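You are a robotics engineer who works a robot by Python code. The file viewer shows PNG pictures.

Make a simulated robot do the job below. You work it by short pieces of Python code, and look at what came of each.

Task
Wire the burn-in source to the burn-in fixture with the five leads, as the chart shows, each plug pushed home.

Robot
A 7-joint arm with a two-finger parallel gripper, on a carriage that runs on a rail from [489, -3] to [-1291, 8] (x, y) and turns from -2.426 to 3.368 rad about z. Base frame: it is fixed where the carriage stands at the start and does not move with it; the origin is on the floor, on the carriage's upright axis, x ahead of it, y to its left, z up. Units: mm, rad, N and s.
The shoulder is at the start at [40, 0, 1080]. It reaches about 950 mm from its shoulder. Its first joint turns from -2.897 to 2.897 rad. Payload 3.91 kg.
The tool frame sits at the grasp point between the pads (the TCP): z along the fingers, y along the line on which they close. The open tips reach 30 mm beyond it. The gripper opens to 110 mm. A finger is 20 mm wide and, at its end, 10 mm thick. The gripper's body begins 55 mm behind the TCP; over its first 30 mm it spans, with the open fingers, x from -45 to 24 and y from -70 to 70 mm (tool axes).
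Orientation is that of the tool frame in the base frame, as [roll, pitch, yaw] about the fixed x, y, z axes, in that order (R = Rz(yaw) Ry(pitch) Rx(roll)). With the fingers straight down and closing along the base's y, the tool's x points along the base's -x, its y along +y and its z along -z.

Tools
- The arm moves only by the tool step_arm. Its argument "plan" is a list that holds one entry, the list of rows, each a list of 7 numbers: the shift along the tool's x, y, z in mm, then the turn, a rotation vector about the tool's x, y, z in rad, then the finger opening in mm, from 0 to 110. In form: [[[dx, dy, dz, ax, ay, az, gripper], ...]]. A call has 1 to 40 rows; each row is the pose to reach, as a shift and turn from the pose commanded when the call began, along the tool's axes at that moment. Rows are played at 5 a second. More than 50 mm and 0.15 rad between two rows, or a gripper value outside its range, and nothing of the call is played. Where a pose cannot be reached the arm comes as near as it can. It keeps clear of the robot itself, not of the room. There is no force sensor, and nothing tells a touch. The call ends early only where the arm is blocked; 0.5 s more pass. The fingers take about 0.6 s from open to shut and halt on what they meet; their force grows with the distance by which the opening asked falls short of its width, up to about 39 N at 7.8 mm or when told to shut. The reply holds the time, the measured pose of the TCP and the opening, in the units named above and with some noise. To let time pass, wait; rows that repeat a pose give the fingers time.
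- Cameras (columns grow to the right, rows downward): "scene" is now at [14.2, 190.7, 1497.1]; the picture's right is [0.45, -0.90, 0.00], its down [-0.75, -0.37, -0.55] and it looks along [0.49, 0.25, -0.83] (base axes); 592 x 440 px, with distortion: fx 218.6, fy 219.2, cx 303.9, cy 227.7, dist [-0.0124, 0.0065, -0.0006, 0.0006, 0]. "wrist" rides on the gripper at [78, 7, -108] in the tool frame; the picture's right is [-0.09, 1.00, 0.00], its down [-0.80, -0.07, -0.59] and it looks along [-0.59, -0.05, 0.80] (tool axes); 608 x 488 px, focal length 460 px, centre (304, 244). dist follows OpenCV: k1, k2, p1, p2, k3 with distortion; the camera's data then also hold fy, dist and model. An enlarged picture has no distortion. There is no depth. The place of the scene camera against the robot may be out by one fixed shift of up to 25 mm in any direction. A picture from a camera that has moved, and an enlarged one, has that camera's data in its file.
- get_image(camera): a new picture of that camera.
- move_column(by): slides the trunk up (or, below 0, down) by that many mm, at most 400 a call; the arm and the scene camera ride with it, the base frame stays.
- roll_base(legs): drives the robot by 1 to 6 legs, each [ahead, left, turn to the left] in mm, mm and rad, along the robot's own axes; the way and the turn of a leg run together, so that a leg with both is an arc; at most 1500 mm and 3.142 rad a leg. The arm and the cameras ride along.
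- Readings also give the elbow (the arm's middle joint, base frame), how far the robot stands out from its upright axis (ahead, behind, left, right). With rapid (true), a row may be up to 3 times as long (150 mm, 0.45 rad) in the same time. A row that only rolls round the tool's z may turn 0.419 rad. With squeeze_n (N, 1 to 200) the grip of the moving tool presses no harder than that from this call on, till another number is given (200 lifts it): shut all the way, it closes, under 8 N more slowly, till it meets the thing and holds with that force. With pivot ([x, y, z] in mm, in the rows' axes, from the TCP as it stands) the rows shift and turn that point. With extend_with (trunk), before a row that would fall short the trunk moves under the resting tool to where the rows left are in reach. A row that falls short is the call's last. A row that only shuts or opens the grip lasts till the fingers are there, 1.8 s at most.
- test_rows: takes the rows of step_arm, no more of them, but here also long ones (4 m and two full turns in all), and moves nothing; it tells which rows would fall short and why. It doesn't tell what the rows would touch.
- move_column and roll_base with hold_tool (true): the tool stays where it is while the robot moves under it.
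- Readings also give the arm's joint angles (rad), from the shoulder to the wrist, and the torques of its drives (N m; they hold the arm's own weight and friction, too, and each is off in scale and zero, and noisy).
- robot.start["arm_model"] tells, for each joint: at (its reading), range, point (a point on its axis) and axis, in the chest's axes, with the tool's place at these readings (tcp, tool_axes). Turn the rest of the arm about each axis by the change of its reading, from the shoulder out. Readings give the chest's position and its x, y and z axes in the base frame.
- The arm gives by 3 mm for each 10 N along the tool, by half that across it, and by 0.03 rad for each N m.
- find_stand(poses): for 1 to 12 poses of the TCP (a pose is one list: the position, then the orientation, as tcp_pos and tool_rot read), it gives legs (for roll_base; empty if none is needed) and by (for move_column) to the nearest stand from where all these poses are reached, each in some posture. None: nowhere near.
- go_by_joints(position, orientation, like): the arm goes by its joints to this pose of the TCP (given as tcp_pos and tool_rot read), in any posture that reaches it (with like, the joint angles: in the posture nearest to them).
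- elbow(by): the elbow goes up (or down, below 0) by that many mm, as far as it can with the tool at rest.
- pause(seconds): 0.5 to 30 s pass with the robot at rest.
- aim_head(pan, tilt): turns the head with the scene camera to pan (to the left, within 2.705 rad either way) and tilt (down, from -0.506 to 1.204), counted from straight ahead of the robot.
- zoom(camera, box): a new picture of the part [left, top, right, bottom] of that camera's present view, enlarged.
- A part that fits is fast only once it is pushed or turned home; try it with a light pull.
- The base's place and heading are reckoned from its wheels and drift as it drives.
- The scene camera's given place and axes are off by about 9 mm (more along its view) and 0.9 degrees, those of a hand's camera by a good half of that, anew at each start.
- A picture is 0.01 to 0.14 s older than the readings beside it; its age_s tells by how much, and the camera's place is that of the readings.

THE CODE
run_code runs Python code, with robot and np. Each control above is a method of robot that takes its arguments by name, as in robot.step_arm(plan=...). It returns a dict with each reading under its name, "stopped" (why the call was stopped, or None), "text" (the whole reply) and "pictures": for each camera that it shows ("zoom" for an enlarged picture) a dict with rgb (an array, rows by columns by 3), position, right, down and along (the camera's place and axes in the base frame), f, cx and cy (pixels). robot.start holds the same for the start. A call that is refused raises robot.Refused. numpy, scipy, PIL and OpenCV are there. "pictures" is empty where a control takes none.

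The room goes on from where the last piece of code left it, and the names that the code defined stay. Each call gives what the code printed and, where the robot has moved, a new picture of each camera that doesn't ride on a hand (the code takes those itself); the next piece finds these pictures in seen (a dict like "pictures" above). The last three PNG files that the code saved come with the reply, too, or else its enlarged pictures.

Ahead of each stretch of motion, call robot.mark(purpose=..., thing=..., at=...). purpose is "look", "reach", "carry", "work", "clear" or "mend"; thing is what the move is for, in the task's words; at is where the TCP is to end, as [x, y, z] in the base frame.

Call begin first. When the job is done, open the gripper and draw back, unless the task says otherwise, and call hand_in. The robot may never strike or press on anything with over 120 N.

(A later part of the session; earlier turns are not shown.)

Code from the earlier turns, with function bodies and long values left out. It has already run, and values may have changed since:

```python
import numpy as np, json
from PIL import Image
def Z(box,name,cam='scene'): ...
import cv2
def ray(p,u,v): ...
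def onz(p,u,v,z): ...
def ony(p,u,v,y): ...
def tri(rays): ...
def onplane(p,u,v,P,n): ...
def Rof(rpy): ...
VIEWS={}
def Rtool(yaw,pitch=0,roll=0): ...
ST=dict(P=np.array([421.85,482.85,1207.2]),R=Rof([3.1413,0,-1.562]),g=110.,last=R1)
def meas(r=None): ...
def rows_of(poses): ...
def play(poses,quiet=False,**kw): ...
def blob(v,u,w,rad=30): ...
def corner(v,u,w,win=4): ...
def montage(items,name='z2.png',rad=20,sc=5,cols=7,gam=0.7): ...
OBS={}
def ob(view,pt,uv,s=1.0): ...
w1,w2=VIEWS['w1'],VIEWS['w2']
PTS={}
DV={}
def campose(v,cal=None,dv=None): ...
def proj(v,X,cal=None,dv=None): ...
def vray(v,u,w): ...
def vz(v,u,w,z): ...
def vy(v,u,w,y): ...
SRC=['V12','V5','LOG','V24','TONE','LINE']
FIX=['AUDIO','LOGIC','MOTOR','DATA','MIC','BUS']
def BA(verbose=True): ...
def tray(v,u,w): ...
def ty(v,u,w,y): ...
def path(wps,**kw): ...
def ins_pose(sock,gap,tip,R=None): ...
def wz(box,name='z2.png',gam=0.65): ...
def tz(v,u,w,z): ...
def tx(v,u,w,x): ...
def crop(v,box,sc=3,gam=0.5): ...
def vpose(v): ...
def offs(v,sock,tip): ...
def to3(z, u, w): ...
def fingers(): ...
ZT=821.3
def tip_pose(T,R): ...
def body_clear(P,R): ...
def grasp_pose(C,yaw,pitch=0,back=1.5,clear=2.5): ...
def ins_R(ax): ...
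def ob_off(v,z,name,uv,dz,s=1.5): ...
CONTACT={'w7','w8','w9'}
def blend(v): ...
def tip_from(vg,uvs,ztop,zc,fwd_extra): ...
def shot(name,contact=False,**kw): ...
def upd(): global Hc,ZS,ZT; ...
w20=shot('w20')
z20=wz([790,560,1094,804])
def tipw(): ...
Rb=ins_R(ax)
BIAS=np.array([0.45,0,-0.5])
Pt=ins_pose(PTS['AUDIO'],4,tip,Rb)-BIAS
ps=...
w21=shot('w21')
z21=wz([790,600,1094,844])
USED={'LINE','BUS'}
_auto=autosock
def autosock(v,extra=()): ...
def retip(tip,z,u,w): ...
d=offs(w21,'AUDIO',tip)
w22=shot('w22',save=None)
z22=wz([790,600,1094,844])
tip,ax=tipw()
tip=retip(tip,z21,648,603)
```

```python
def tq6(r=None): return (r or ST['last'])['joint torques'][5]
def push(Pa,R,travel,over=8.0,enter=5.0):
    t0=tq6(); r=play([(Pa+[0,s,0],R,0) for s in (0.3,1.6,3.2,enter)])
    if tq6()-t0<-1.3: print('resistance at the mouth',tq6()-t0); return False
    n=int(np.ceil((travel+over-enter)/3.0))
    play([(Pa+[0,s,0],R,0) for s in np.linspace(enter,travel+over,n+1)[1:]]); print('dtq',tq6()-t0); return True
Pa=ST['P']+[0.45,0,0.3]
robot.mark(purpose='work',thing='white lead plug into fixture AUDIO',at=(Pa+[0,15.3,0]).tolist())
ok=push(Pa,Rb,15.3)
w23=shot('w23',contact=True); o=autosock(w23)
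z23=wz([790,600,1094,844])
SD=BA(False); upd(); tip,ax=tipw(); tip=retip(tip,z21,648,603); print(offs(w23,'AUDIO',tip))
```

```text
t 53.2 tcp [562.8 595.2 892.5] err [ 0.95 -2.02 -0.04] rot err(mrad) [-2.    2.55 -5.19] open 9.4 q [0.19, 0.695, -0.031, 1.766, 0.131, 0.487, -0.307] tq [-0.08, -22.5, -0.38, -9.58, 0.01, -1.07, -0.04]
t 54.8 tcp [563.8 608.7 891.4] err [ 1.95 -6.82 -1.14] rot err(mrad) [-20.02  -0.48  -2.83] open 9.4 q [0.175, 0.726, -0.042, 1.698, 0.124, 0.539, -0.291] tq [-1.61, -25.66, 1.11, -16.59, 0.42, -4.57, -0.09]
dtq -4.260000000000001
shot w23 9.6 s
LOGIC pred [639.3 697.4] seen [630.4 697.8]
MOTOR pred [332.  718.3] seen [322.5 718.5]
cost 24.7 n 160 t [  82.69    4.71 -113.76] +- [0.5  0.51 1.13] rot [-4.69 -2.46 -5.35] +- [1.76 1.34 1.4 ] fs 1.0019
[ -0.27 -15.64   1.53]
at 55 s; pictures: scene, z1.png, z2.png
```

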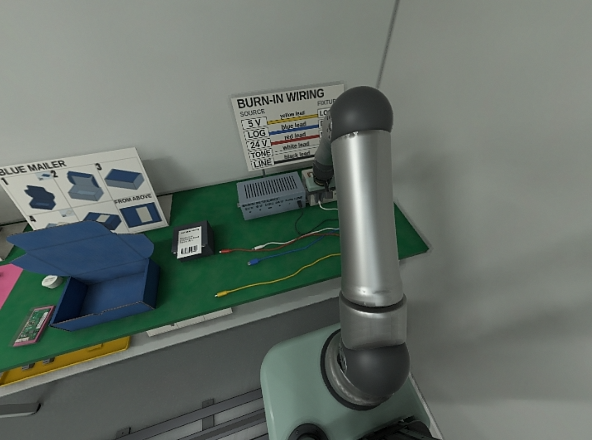

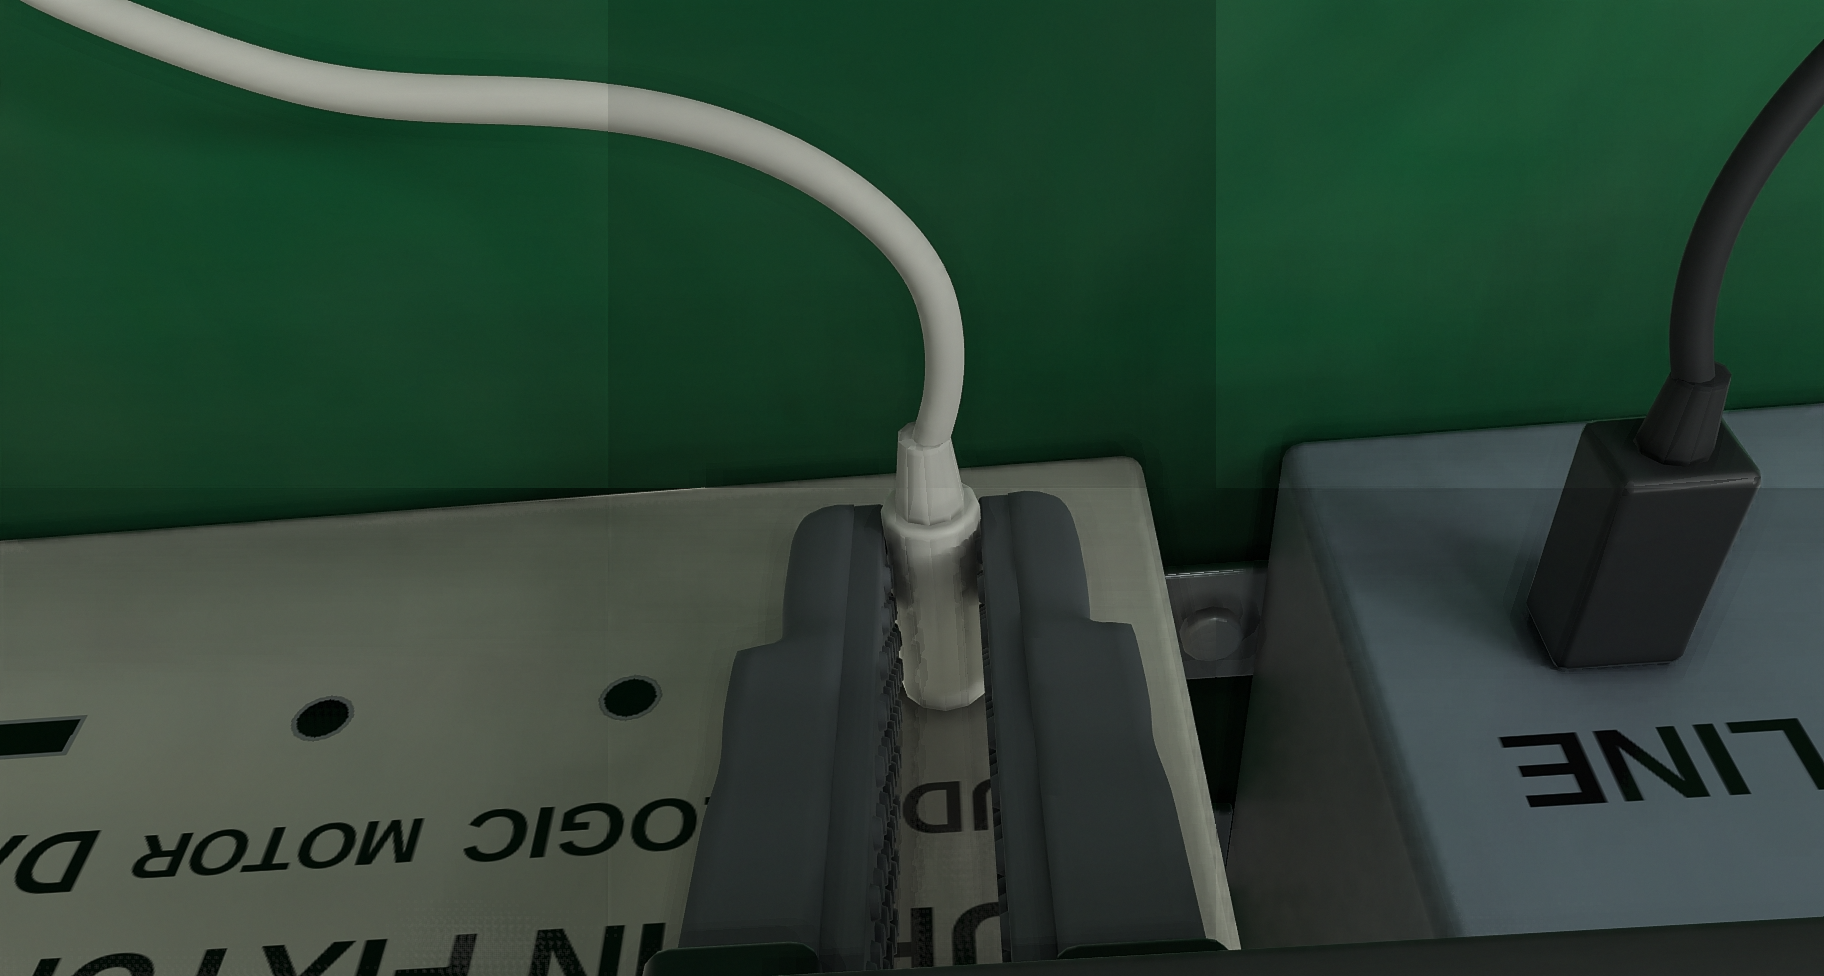

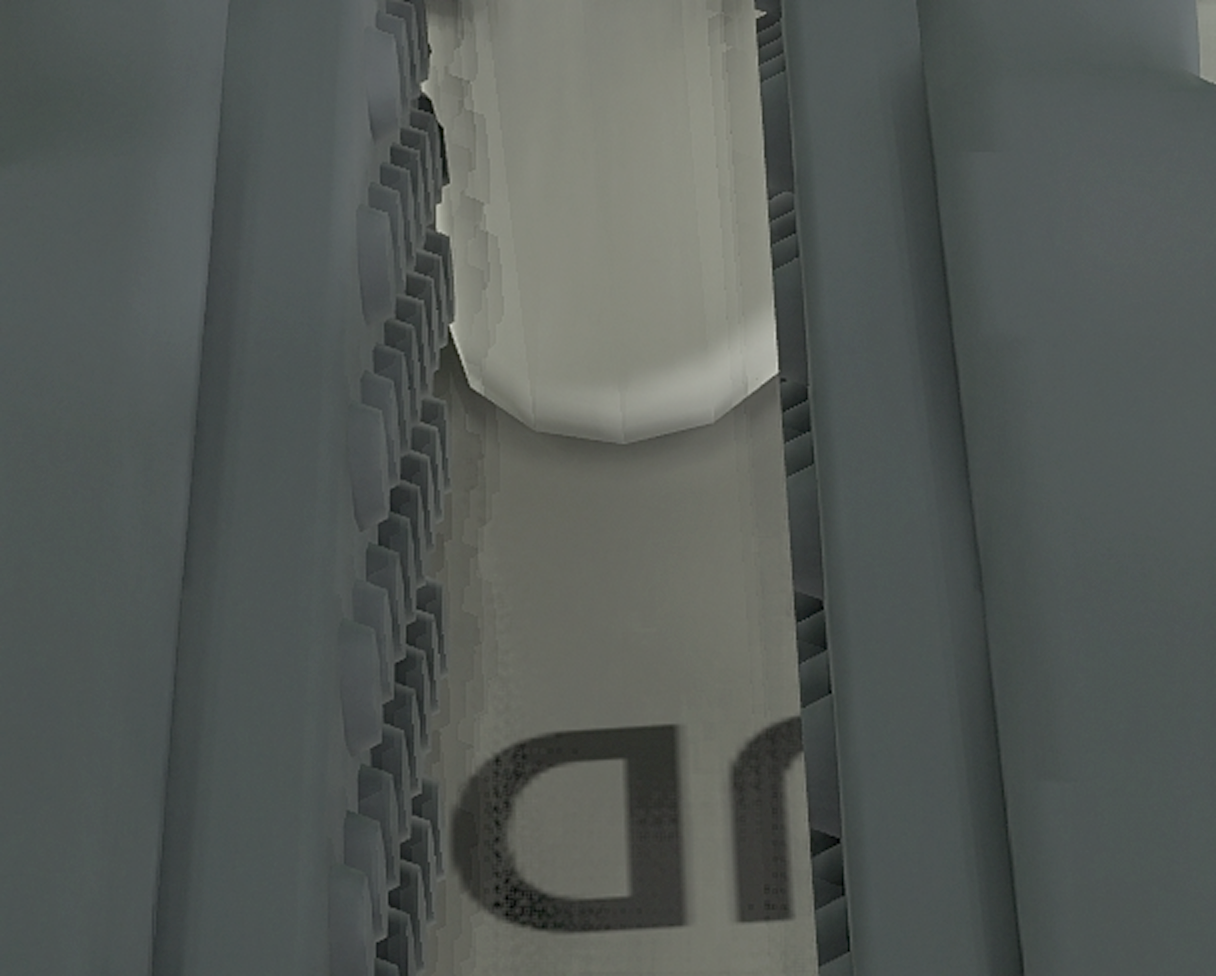

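```python
robot.mark(purpose='work',thing='light pull on white lead plug in AUDIO',at=(Pa+[0,14.7,0]).tolist())
r=play([(Pa+[0,s,0],Rb,0) for s in (24.8,24.8,20,16.5,14.7)])
w24=shot('w24',contact=True,save=None); o=autosock(w24)
z24=wz([790,600,1094,844])
SD=BA(False); upd(); tip,ax=tipw(); tip=retip(tip,z21,648,603); print(offs(w23,'AUDIO',tip),offs(w24,'AUDIO',tip))
s24=Z([215,175,385,300],'z3.png')
```

```text
t 56.2 tcp [563.4 607.8 890.3] err [ 1.55  0.88 -2.24] rot err(mrad) [-1.03 -2.53 -3.24] open 9.4 q [0.178, 0.716, -0.038, 1.723, 0.126, 0.506, -0.297] tq [-0.18, -23.46, 0.39, -6.36, 0.1, 0.45, -0.11]
shot w24 7.0 s
LOGIC pred [636.1 703.6] seen [630.4 698.2]
MOTOR pred [328.9 724.1] seen [322.8 718.7]
cost 26.5 n 164 t [  82.66    4.8  -113.59] +- [0.5  0.51 1.13] rot [-4.54 -2.49 -5.58] +- [1.75 1.33 1.39] fs 1.0019
[ -0.27 -15.66   1.55] [ -0.3  -15.7    1.47]
at 56 s; pictures: scene, z2.png, z3.png
```

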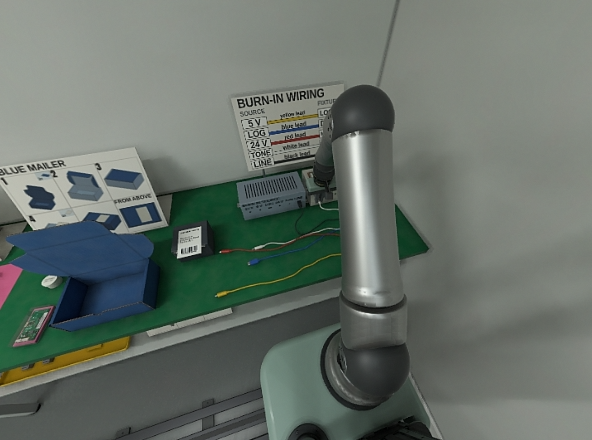

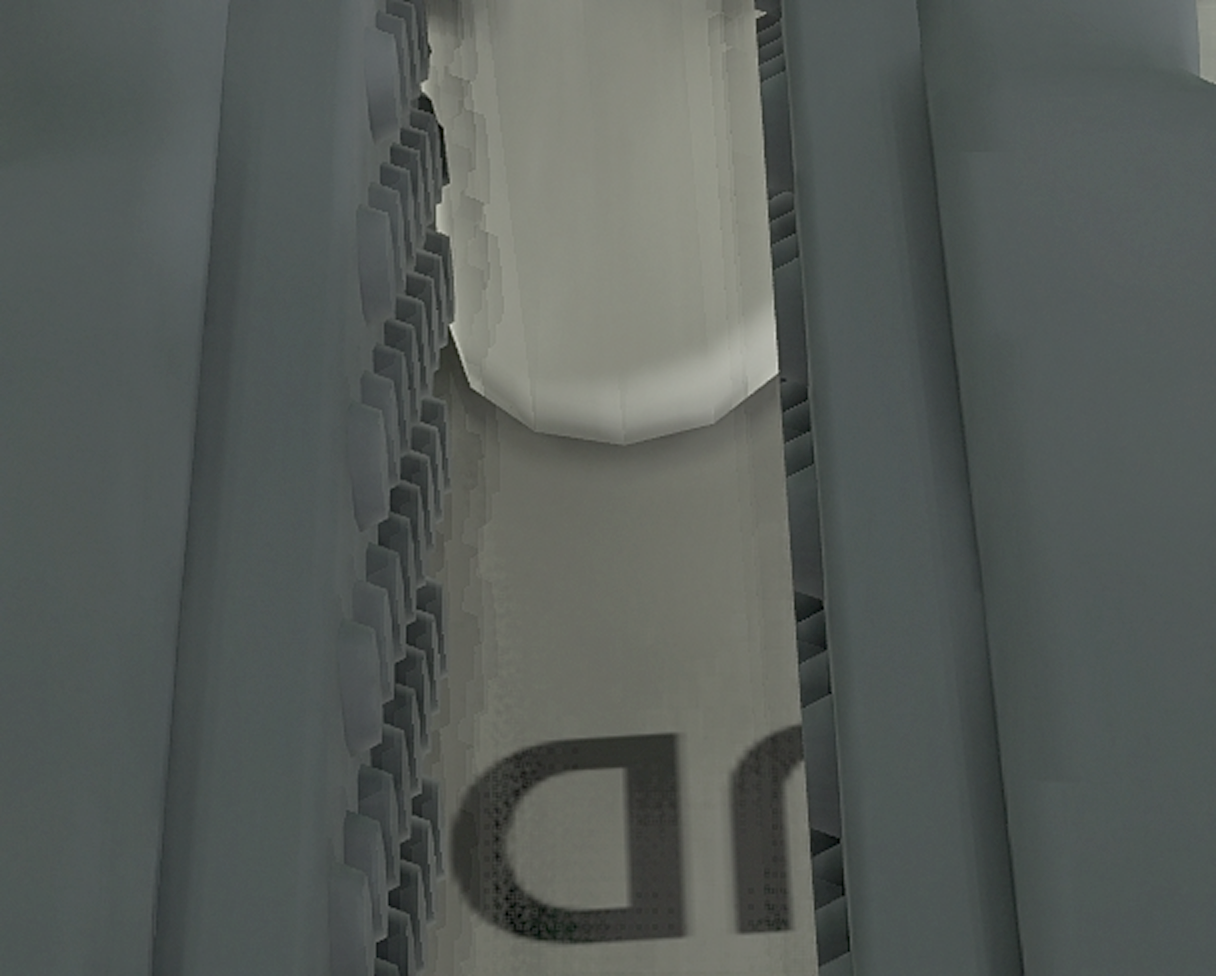

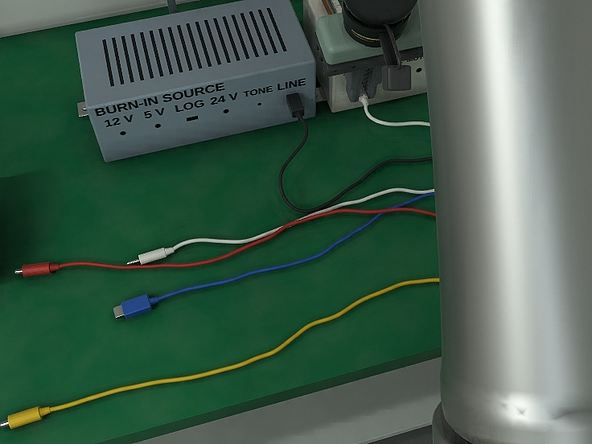

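```python
USED.add('AUDIO')
def topview(v,x0,x1,y0,y1,z,sc=5,gam=0.8,grid=10):
    xs=np.arange(x0,x1,1/sc); ys=np.arange(y1,y0,-1/sc); X,Y=np.meshgrid(xs,ys)
    uv=proj(v,np.stack([X,Y,np.full_like(X,z)],-1)).astype(np.float32)-.5
    t=cv2.remap(v['rgb'],uv[...,0],uv[...,1],cv2.INTER_LINEAR); t=(255*(t/255.)**gam).astype(np.uint8); o=t.copy()
    for x in range(int(np.ceil(x0/grid))*grid,int(x1),grid):
        cv2.line(o,(int((x-x0)*sc),0),(int((x-x0)*sc),t.shape[0]),(255,255,255),1)
    for y in range(int(np.ceil(y0/grid))*grid,int(y1),grid):
        cv2.line(o,(0,int((y1-y)*sc)),(t.shape[1],int((y1-y)*sc)),(255,255,255),1)
    t=cv2.addWeighted(t,0.8,o,0.2,0)
    for x in range(int(np.ceil(x0/(2*grid)))*2*grid,int(x1),2*grid): cv2.putText(t,str(x),(int((x-x0)*sc)+2,12),0,0.42,(255,255,0),1)
    for y in range(int(np.ceil(y0/(2*grid)))*2*grid,int(y1),2*grid): cv2.putText(t,str(y),(2,int((y1-y)*sc)-2),0,0.42,(255,255,0),1)
    return t
Image.fromarray(topview(w2,150,380,410,540,ZT+4)).save('z1.png')
zc=ZT+5.6
print('white',vz(w2,1101,103,zc),vz(w2,1183,181,zc),vz(w2,1221,217,zc))
print('red cable',*[vz(w2,u,w,ZT+2.2)[:2] for u,w in ((1138,5),(1160,55),(1190,120),(1215,175),(1240,220),(1258,280))])
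print('red plug',vz(w2,1360,470,ZT+6.3),vz(w2,1405,537,ZT+6.3),vz(w2,1416,552,ZT+6.3))
```

```text
white [299.9  485.95 826.06] [272.52 484.12 826.06] [259.26 483.21 826.06]
red cable [308.44 466.51] [296.9  469.87] [280.97 474.19] [266.9 478.1] [254.1  480.66] [239.09 486.89]
red plug [179.42 499.93 826.76] [153.31 503.46 826.76] [147.04 504.1  826.76]
at 56 s; pictures: z1.png
```

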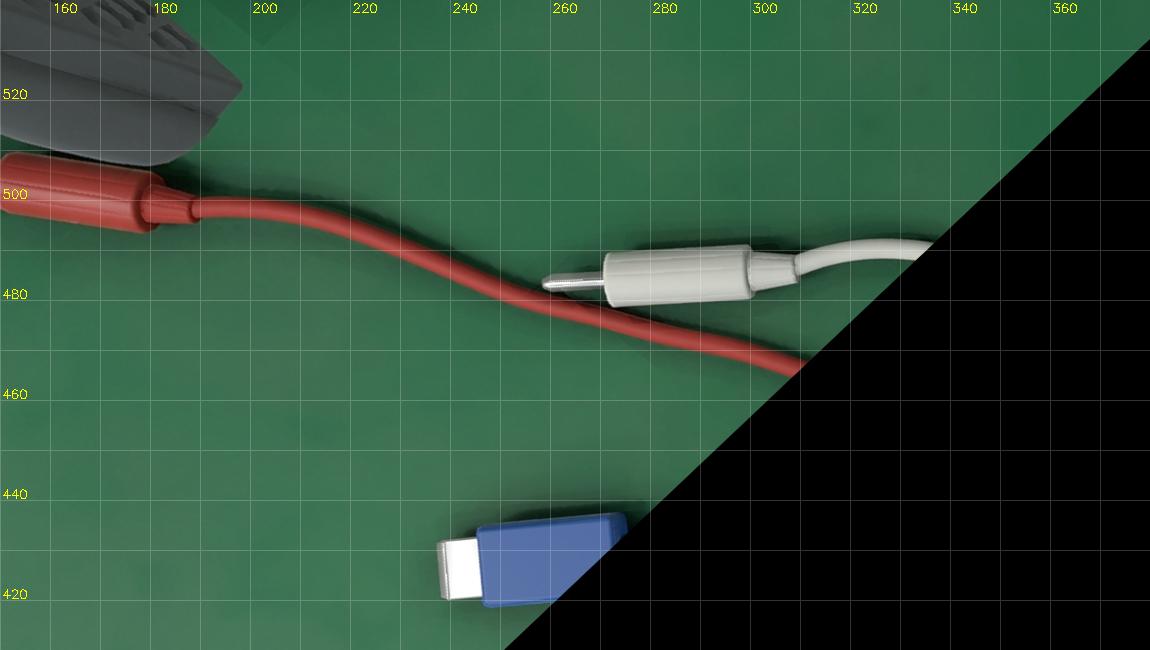

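```python
robot.mark(purpose='clear',thing='white lead plug in AUDIO',at=(Pa+[0,5,35]).tolist())
r=play([(Pa+[0,16.6,-0.5],Rb,24),(Pa+[0,16.6,-0.5],Rb,24)],quiet=True)
ZT_=ZT
Pg,Rg=grasp_pose([286.2,485.0],183.8,0,clear=2.0,back=1.3); fw=-Rg[:,0]
robot.mark(purpose='reach',thing='white lead, source-end plug',at=Pg.tolist())
ps=path([(Pa+[0,9,30],Rb,24),([470,545,945],Rtool(120,6),24),([370,500,925],Rtool(168,1),19),(Pg-42*fw+[0,0,32],Rg,19)],step=30)
print(len(ps),robot.test_rows(plan=[rows_of(ps+[(Pg,Rg,19)])])['text'])
r=play(ps)
w25=shot('w25')
s25=Z([300,165,420,265],'z3.png')
Image.fromarray(topview(w25,200,400,410,540,ZT+4)).save('z2.png')
```

```text
16 every row is in reach
t 60.4 tcp [330.4 488.5 882.4] err [ 0.41  0.39 -1.56] rot err(mrad) [-0.53 -1.04 -4.32] open 19.4 q [-0.028, 0.618, 0.29, 1.983, -0.304, 0.586, -1.105] tq [0.59, -18.19, 1.55, -6.44, -0.1, -0.19, -0.08]
shot w25 7.2 s
at 60 s; pictures: scene, z1.png, z3.png, z2.png
```

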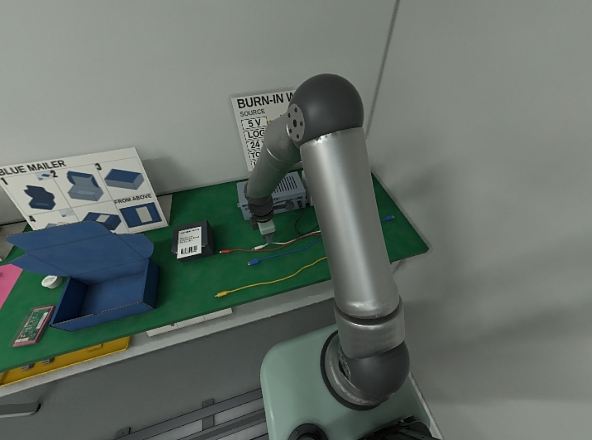

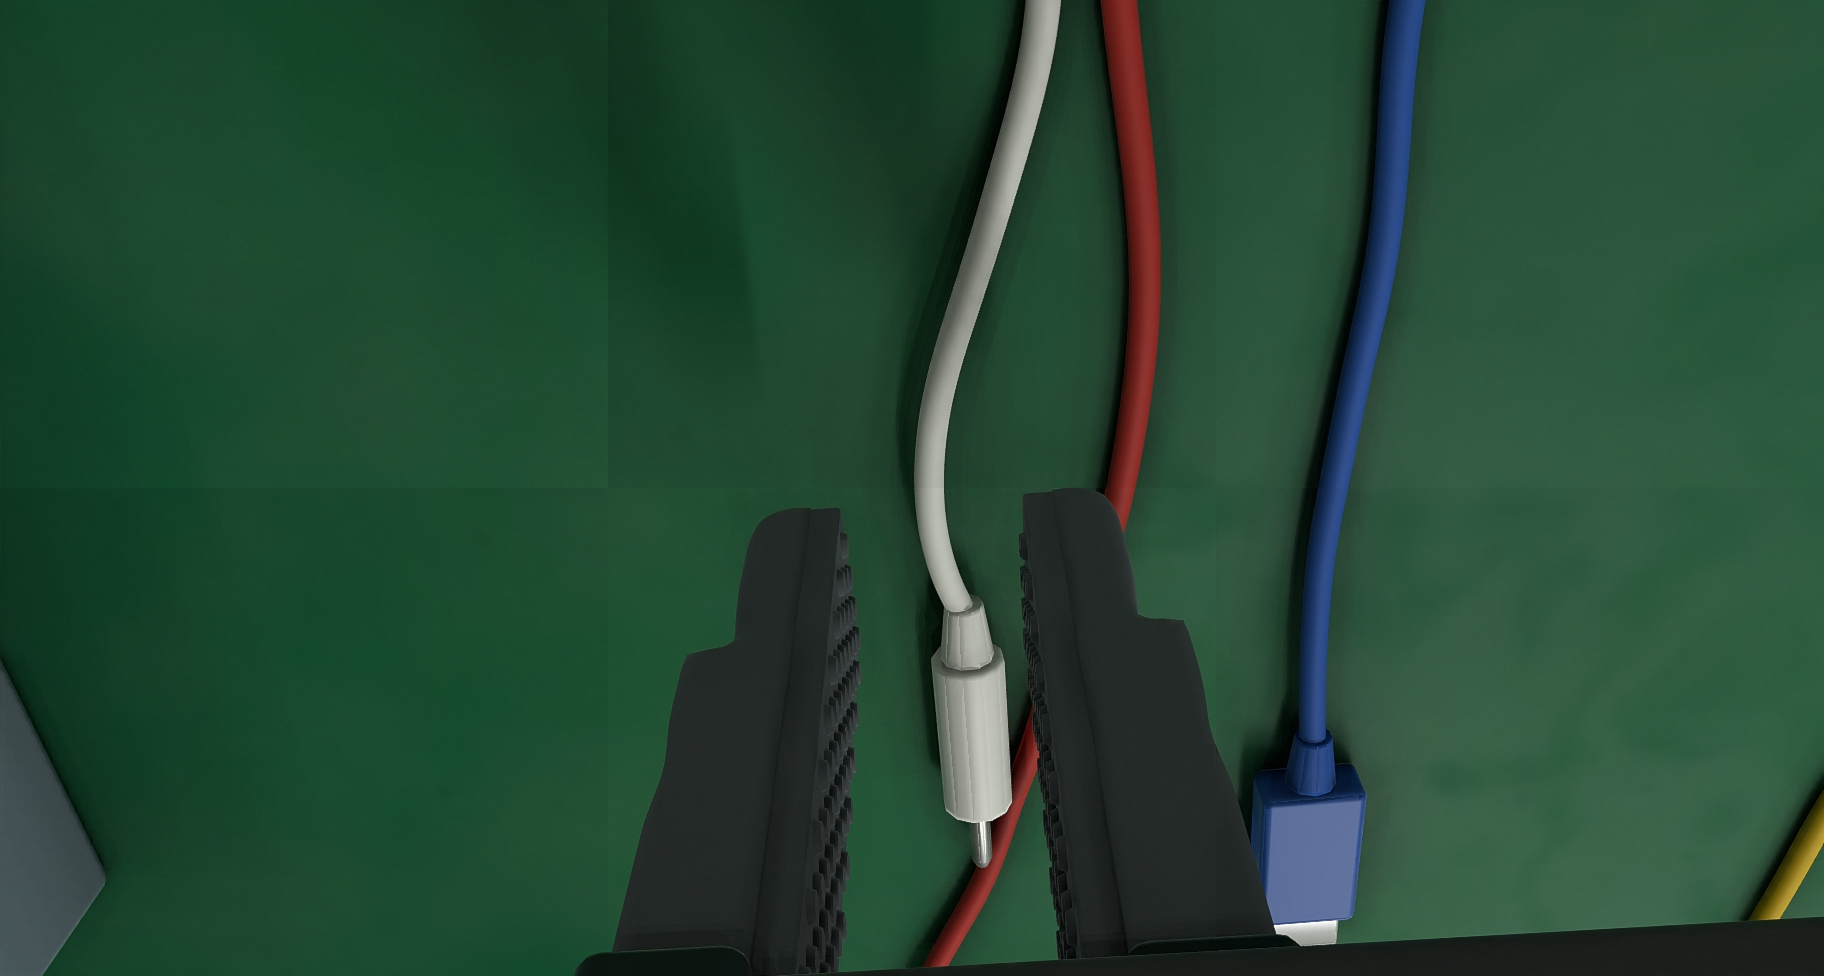

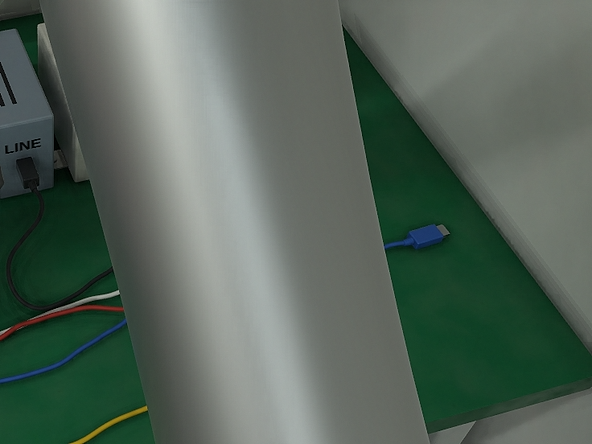

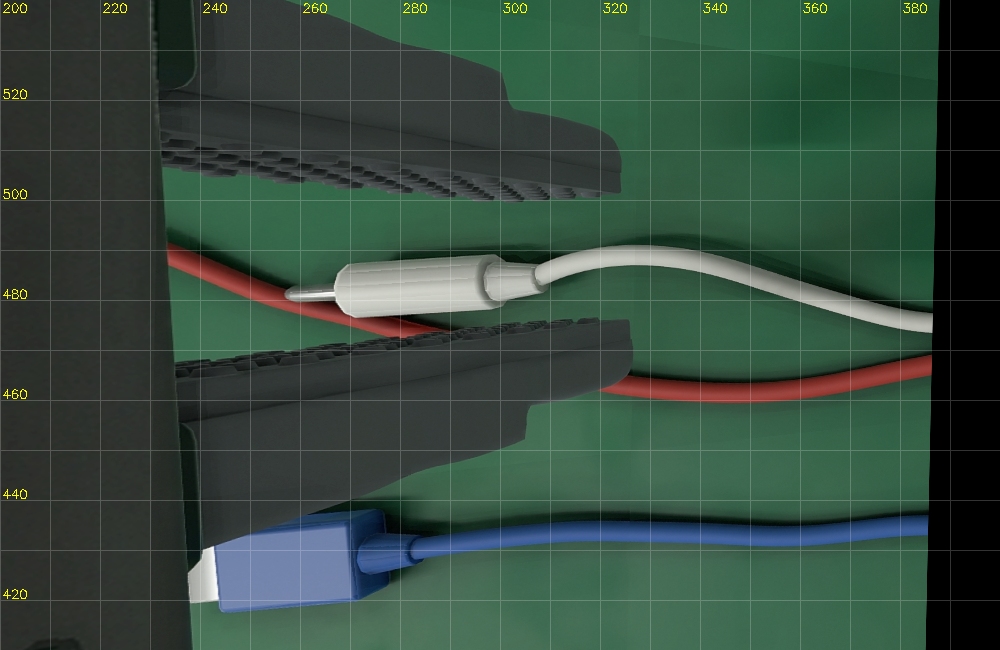

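```python
zc=ZT+5.6
A,B,C_,D=[vz(w25,u,w,zc) for u,w in ((931,662),(1004,657),(1011,802),(944,808))]; d=C_+D-A-B; Cw=(A+B+C_+D)/4; yw=np.degrees(np.arctan2(d[1],d[0]))%360
print(Cw,yw,np.linalg.norm(d)/2,vz(w25,982,862,zc))
Pg,Rg=grasp_pose(Cw,yw,0,clear=2.3,back=1.3); Pg=Pg-[0.45,0,0]; fw=-Rg[:,0]; print(Pg,Pg-42*fw)
robot.mark(purpose='reach',thing='white lead, source-end plug',at=Pg.tolist())
ps=path([(Pg-42*fw+[0,0.6,6],Rg,19),(Pg-36*fw+[0,0.4,0],Rg,19),(Pg,Rg,19)],step=10)
r=play(ps)
w26=shot('w26')
```

```text
[285.73 483.02 826.06] 183.3677200593394 27.94681886088534 [259.58 481.37 826.06]
[287.17 483.33 852.26] [329.1  485.79 852.26]
t 62.7 tcp [289.6 484.6 852.8] err [2.43 1.27 0.54] rot err(mrad) [-4.28 -5.27  3.21] open 19.4 q [-0.143, 0.696, 0.258, 1.946, -0.326, 0.546, -1.0] tq [-1.14, -17.81, 3.39, -5.67, 0.37, -0.7, -0.06]
shot w26 7.1 s
at 63 s; pictures: scene, z1.png
```

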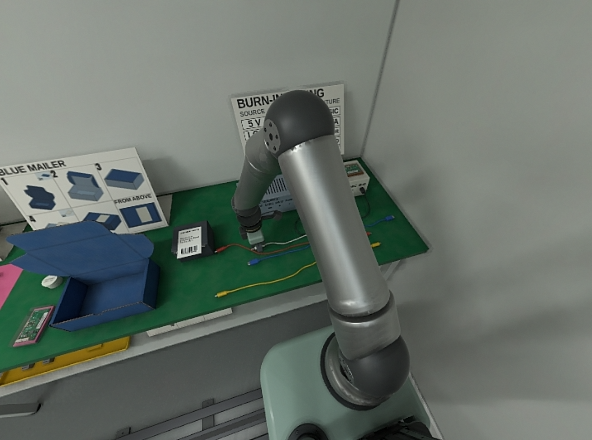

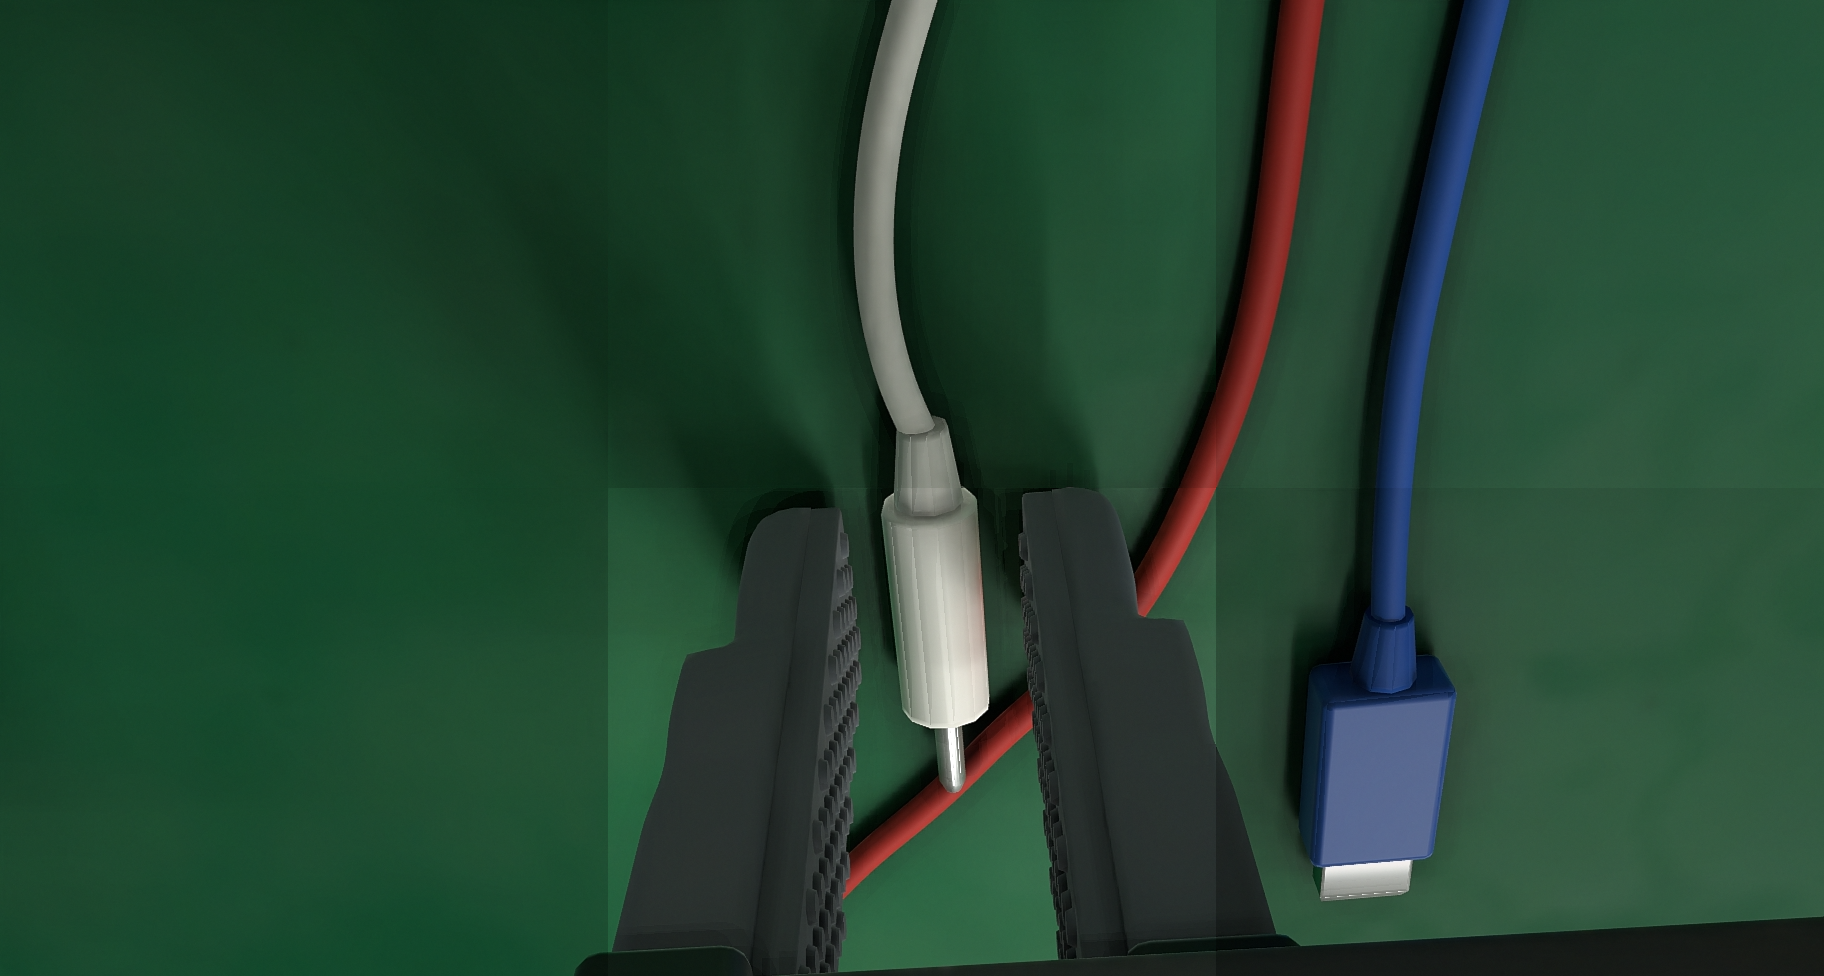

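```python
Pc=Pg-3.8*fw+[0,0.3,0]
r=play([(Pc,Rg,19),(Pc,Rg,0)])
w27=shot('w27')
z27=wz([790,600,1094,844])
```

```text
t 63.8 tcp [292.3 485.5 851.7] err [ 1.34  1.65 -0.56] rot err(mrad) [-1.76  2.91 -6.78] open 9.6 q [-0.131, 0.696, 0.262, 1.951, -0.321, 0.536, -1.005] tq [0.47, -19.85, 1.45, -5.85, -0.09, 0.02, -0.12]
shot w27 7.9 s
at 64 s; pictures: scene, z1.png, z2.png
```

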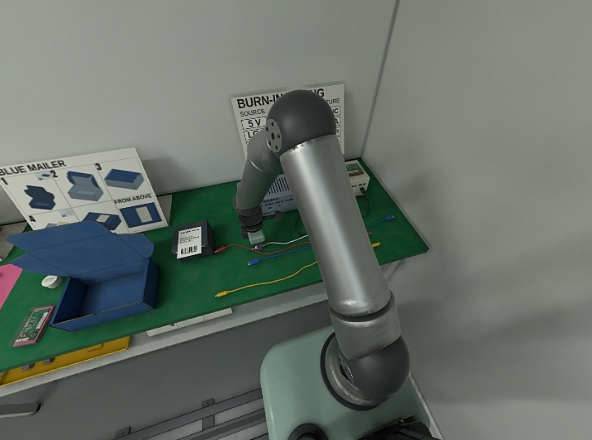

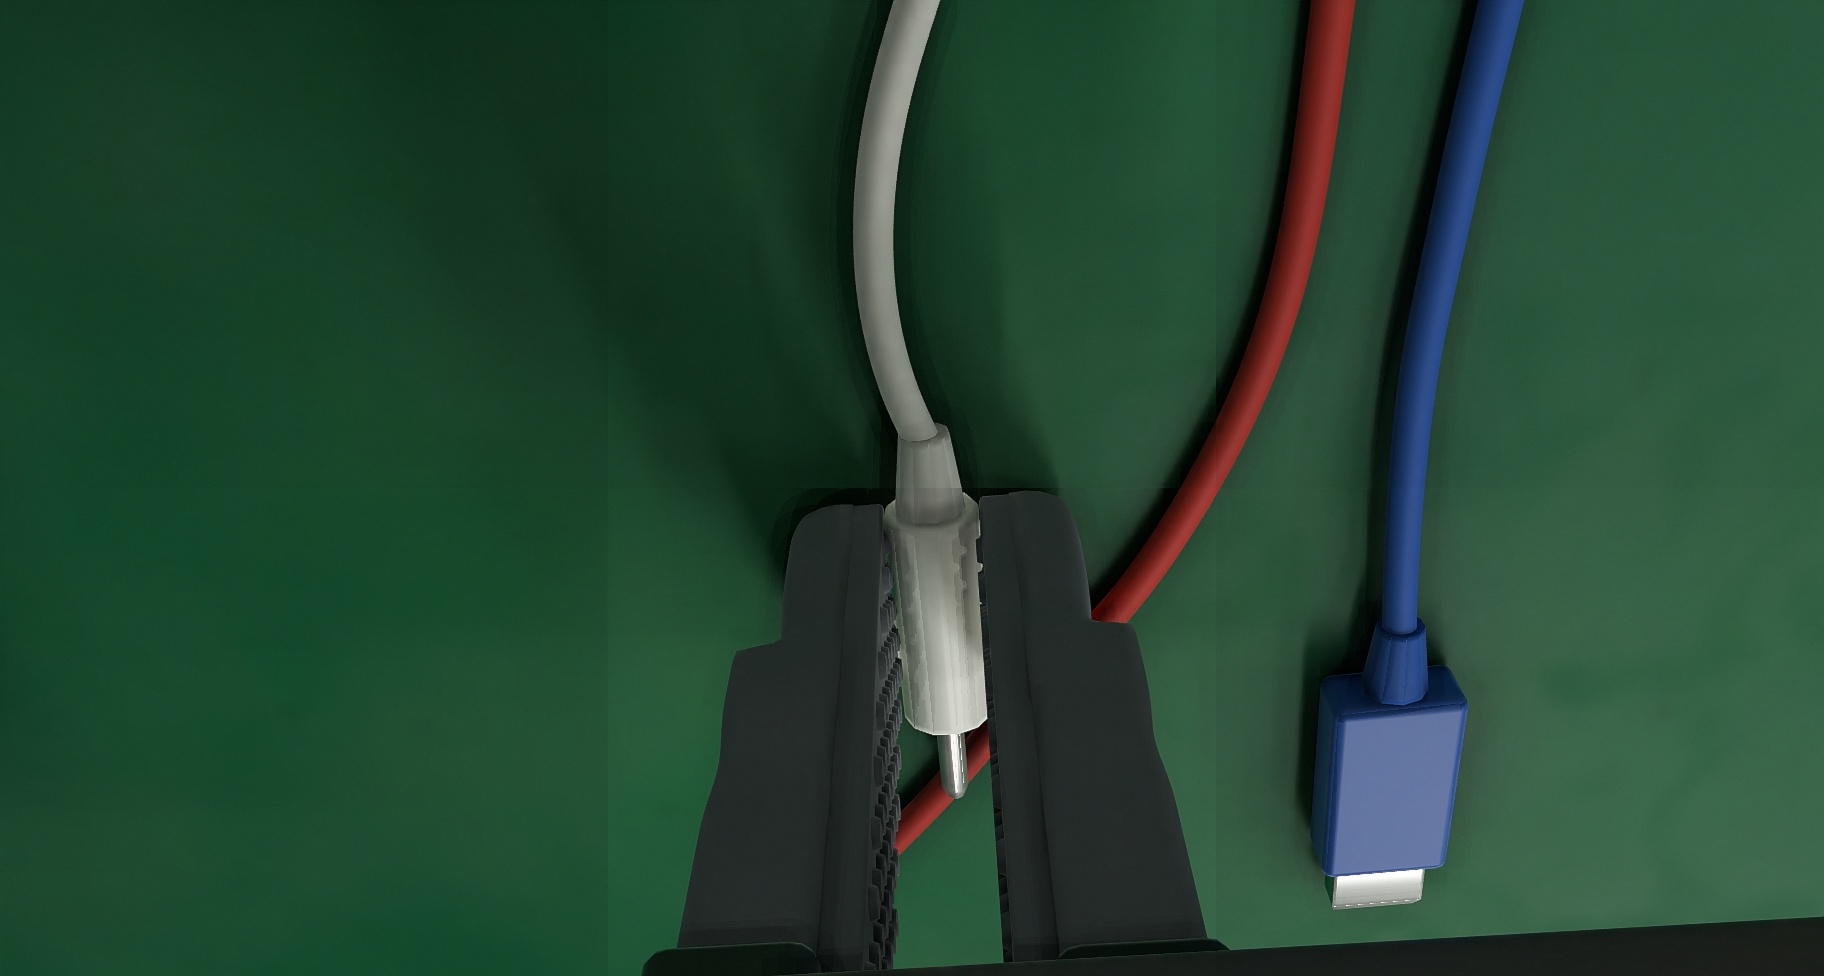

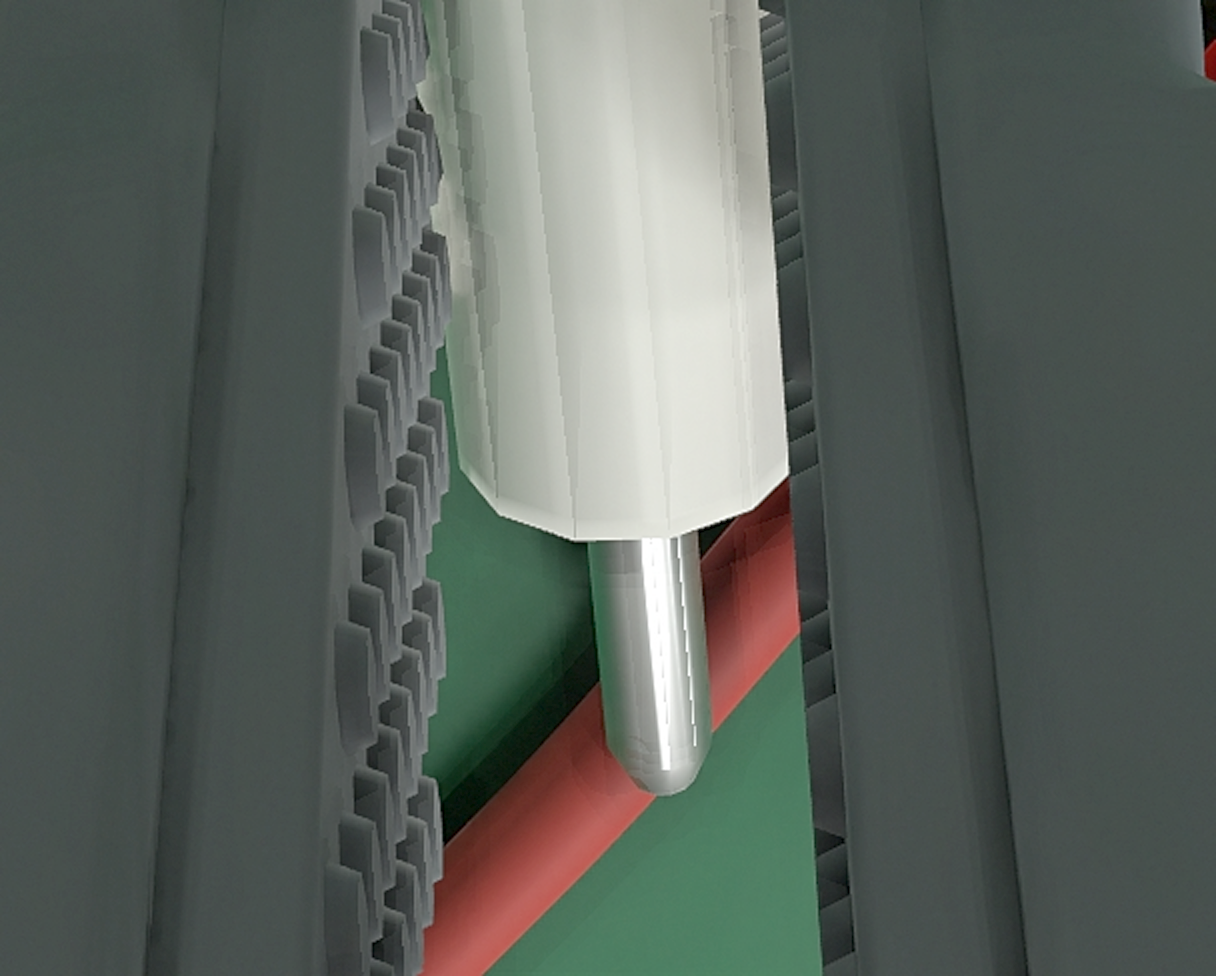

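```python
CONTACT.add('w26'); w26['P']=w26['Pread'].copy()
pk={'bLa':dict(w2=(1446,112),w3=(1693,222),w26=(1322,897),w27=(1334,906)),
    'bLb':dict(w2=(1484,71),w3=(1767,214),w26=(1409,891),w27=(1421,899)),
    'bLc':dict(w25=(1267,810),w26=(1326,710),w27=(1339,721)),
    'bLd':dict(w25=(1361,801),w26=(1451,700),w27=(1462,710)),
    'bLe':dict(w2=(1421,96),w3=(1706,168),w25=(1266,919),w26=(1315,860),w27=(1327,870)),
    'bLf':dict(w2=(1470,43),w3=(1798,161),w25=(1349,913),w26=(1429,852),w27=(1441,861))}
montage([(f'{p} {v}',VIEWS[v],uv) for p,d in pk.items() for v,uv in d.items()],cols=6)
```

```text
at 64 s; pictures: z2.png
```

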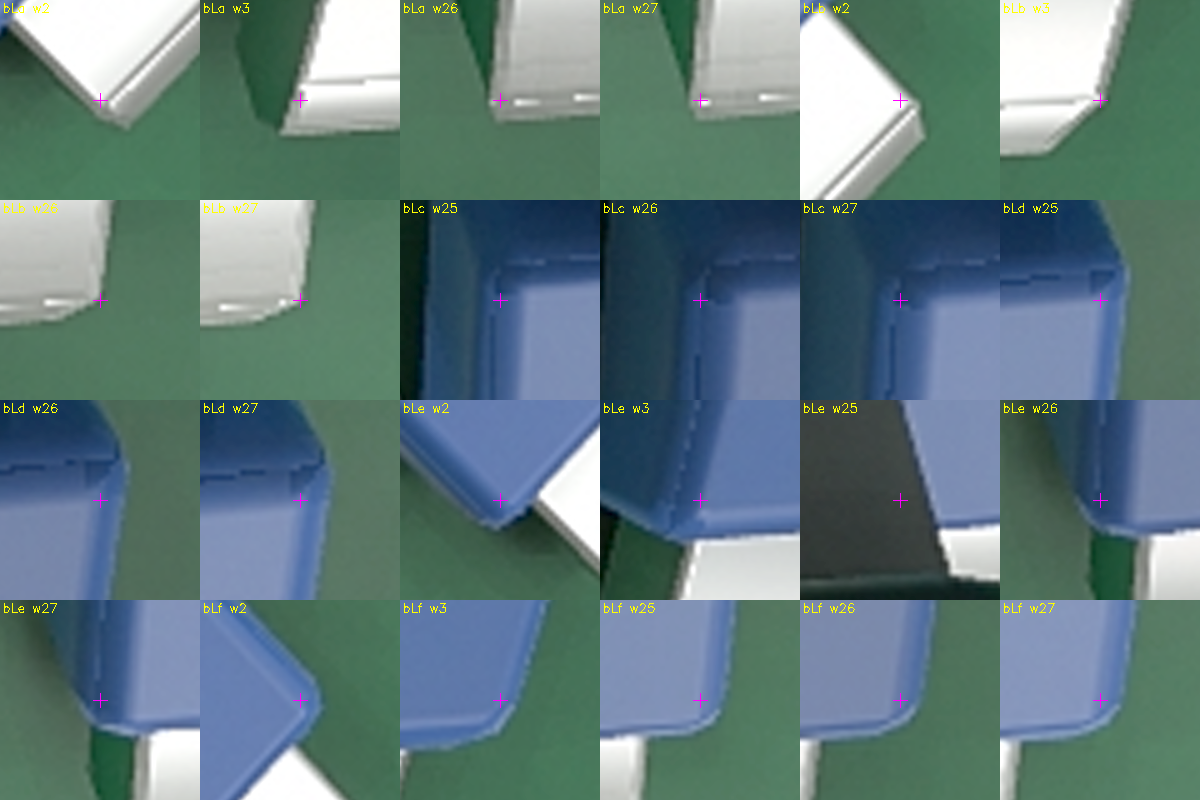

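```python
pk={'bLa':dict(w2=(1446.5,112.5),w3=(1692.5,218.5),w26=(1321,897),w27=(1333,906)),
    'bLb':dict(w2=(1486.5,71.5),w3=(1767,213),w26=(1409,890.5),w27=(1421,898.5)),
    'bLd':dict(w25=(1358.5,800.5),w26=(1448,700),w27=(1459.5,709.7)),
    'bLf':dict(w2=(1469,45),w3=(1796.5,163.5),w25=(1348.5,915),w26=(1428,854),w27=(1440,863))}
for p,d in pk.items():
    for v,uv in d.items(): ob(v,p,uv,1.5)
SD=BA(False); upd()
for n in ('w25','w26','w27'): print(n,DV[n],vpose(VIEWS[n])[0])
for p in pk: print(p,PTS[p],SD[p])
print(ZS,ZT)
print('tip before/after',vz(w25,982,862,ZT+5.6),vz(w26,953,787,ZT+5.6),vz(z27,664,777,ZT+5.6))
print('rear before/after',vz(w26,929,506,ZT+5.6),vz(w27,931,513,ZT+5.6))
```

```text
cost 30.3 n 184 t [  82.62    4.67 -113.52] +- [0.5  0.43 1.12] rot [-4.34 -2.25 -5.65] +- [1.7  1.31 1.37] fs 1.0017
w25 [ 0.01 -0.18  0.07 -0.16  0.06  0.15] [330.43 488.08 883.11]
w26 [ 0.19 -0.25 -0.04 -0.03 -0.02  0.21] [289.79 484.35 852.76]
w27 [-0.34  0.75 -0.07  0.17 -0.04 -0.47] [291.43 485.26 851.67]
bLa [239.72 432.01 826.73] [0.54 0.52 1.37]
bLb [240.89 420.35 826.94] [0.54 0.54 1.37]
bLd [275.25 423.16 830.41] [2.33 1.45 3.3 ]
bLf [249.23 420.02 828.96] [0.52 0.54 1.37]
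865.2883944480151 820.3883944480151
tip before/after [259.52 481.23 825.99] [259.53 482.6  825.99] [260.4  483.54 825.99]
rear before/after [300.07 485.13 825.99] [301.23 485.79 825.99]
at 64 s; pictures: none, as the robot has not moved
```

```python
def tipw(): return tip_from(w27,[to3(z27,664,777)],ZT+6.0,ZT+6.0,0)
tip,ax=tipw(); Rb=ins_R(ax); print(tip,ax)
Pt=ins_pose(PTS['TONE'],3.5,tip,Rb)-BIAS; print(Pt)
robot.mark(purpose='carry',thing='white lead plug to source TONE',at=(Pt+[0,18,0]).tolist())
ps=path([(ST['P']+[3,2,28],Rtool(182),0),([335,525,922],Rtool(145),0),([405,568,918],Rtool(102),0),(Pt+[-2,-10,2],Rb,0),(Pt,Rb,0)],step=26)
print(len(ps),min(body_clear(P,R)[0] for P,R,g in ps),robot.test_rows(plan=[rows_of(ps)])['text'])
r=play(ps)
w28=shot('w28'); o=autosock(w28)
z28=wz([790,640,1094,884])
```

```text
[-30.68   0.1   25.37] [-1. -0.  0.]
[442.71 595.03 890.92]
17 30.0 every row is in reach
t 67.7 tcp [444.1 595.5 889.9] err [ 1.39  0.47 -1.02] rot err(mrad) [ 0.05  0.41 -0.71] open 9.6 q [-0.077, 0.749, -0.087, 1.648, 0.089, 0.745, -0.04] tq [0.13, -23.01, -0.51, -7.16, -0.07, -0.16, -0.13]
shot w28 6.8 s
LOG pred [1586.3  775.9] seen [1582.4  777.5]
V24 pred [1269.8  795.5] seen [1264.8  797.2]
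at 68 s; pictures: scene, z1.png, z2.png
```

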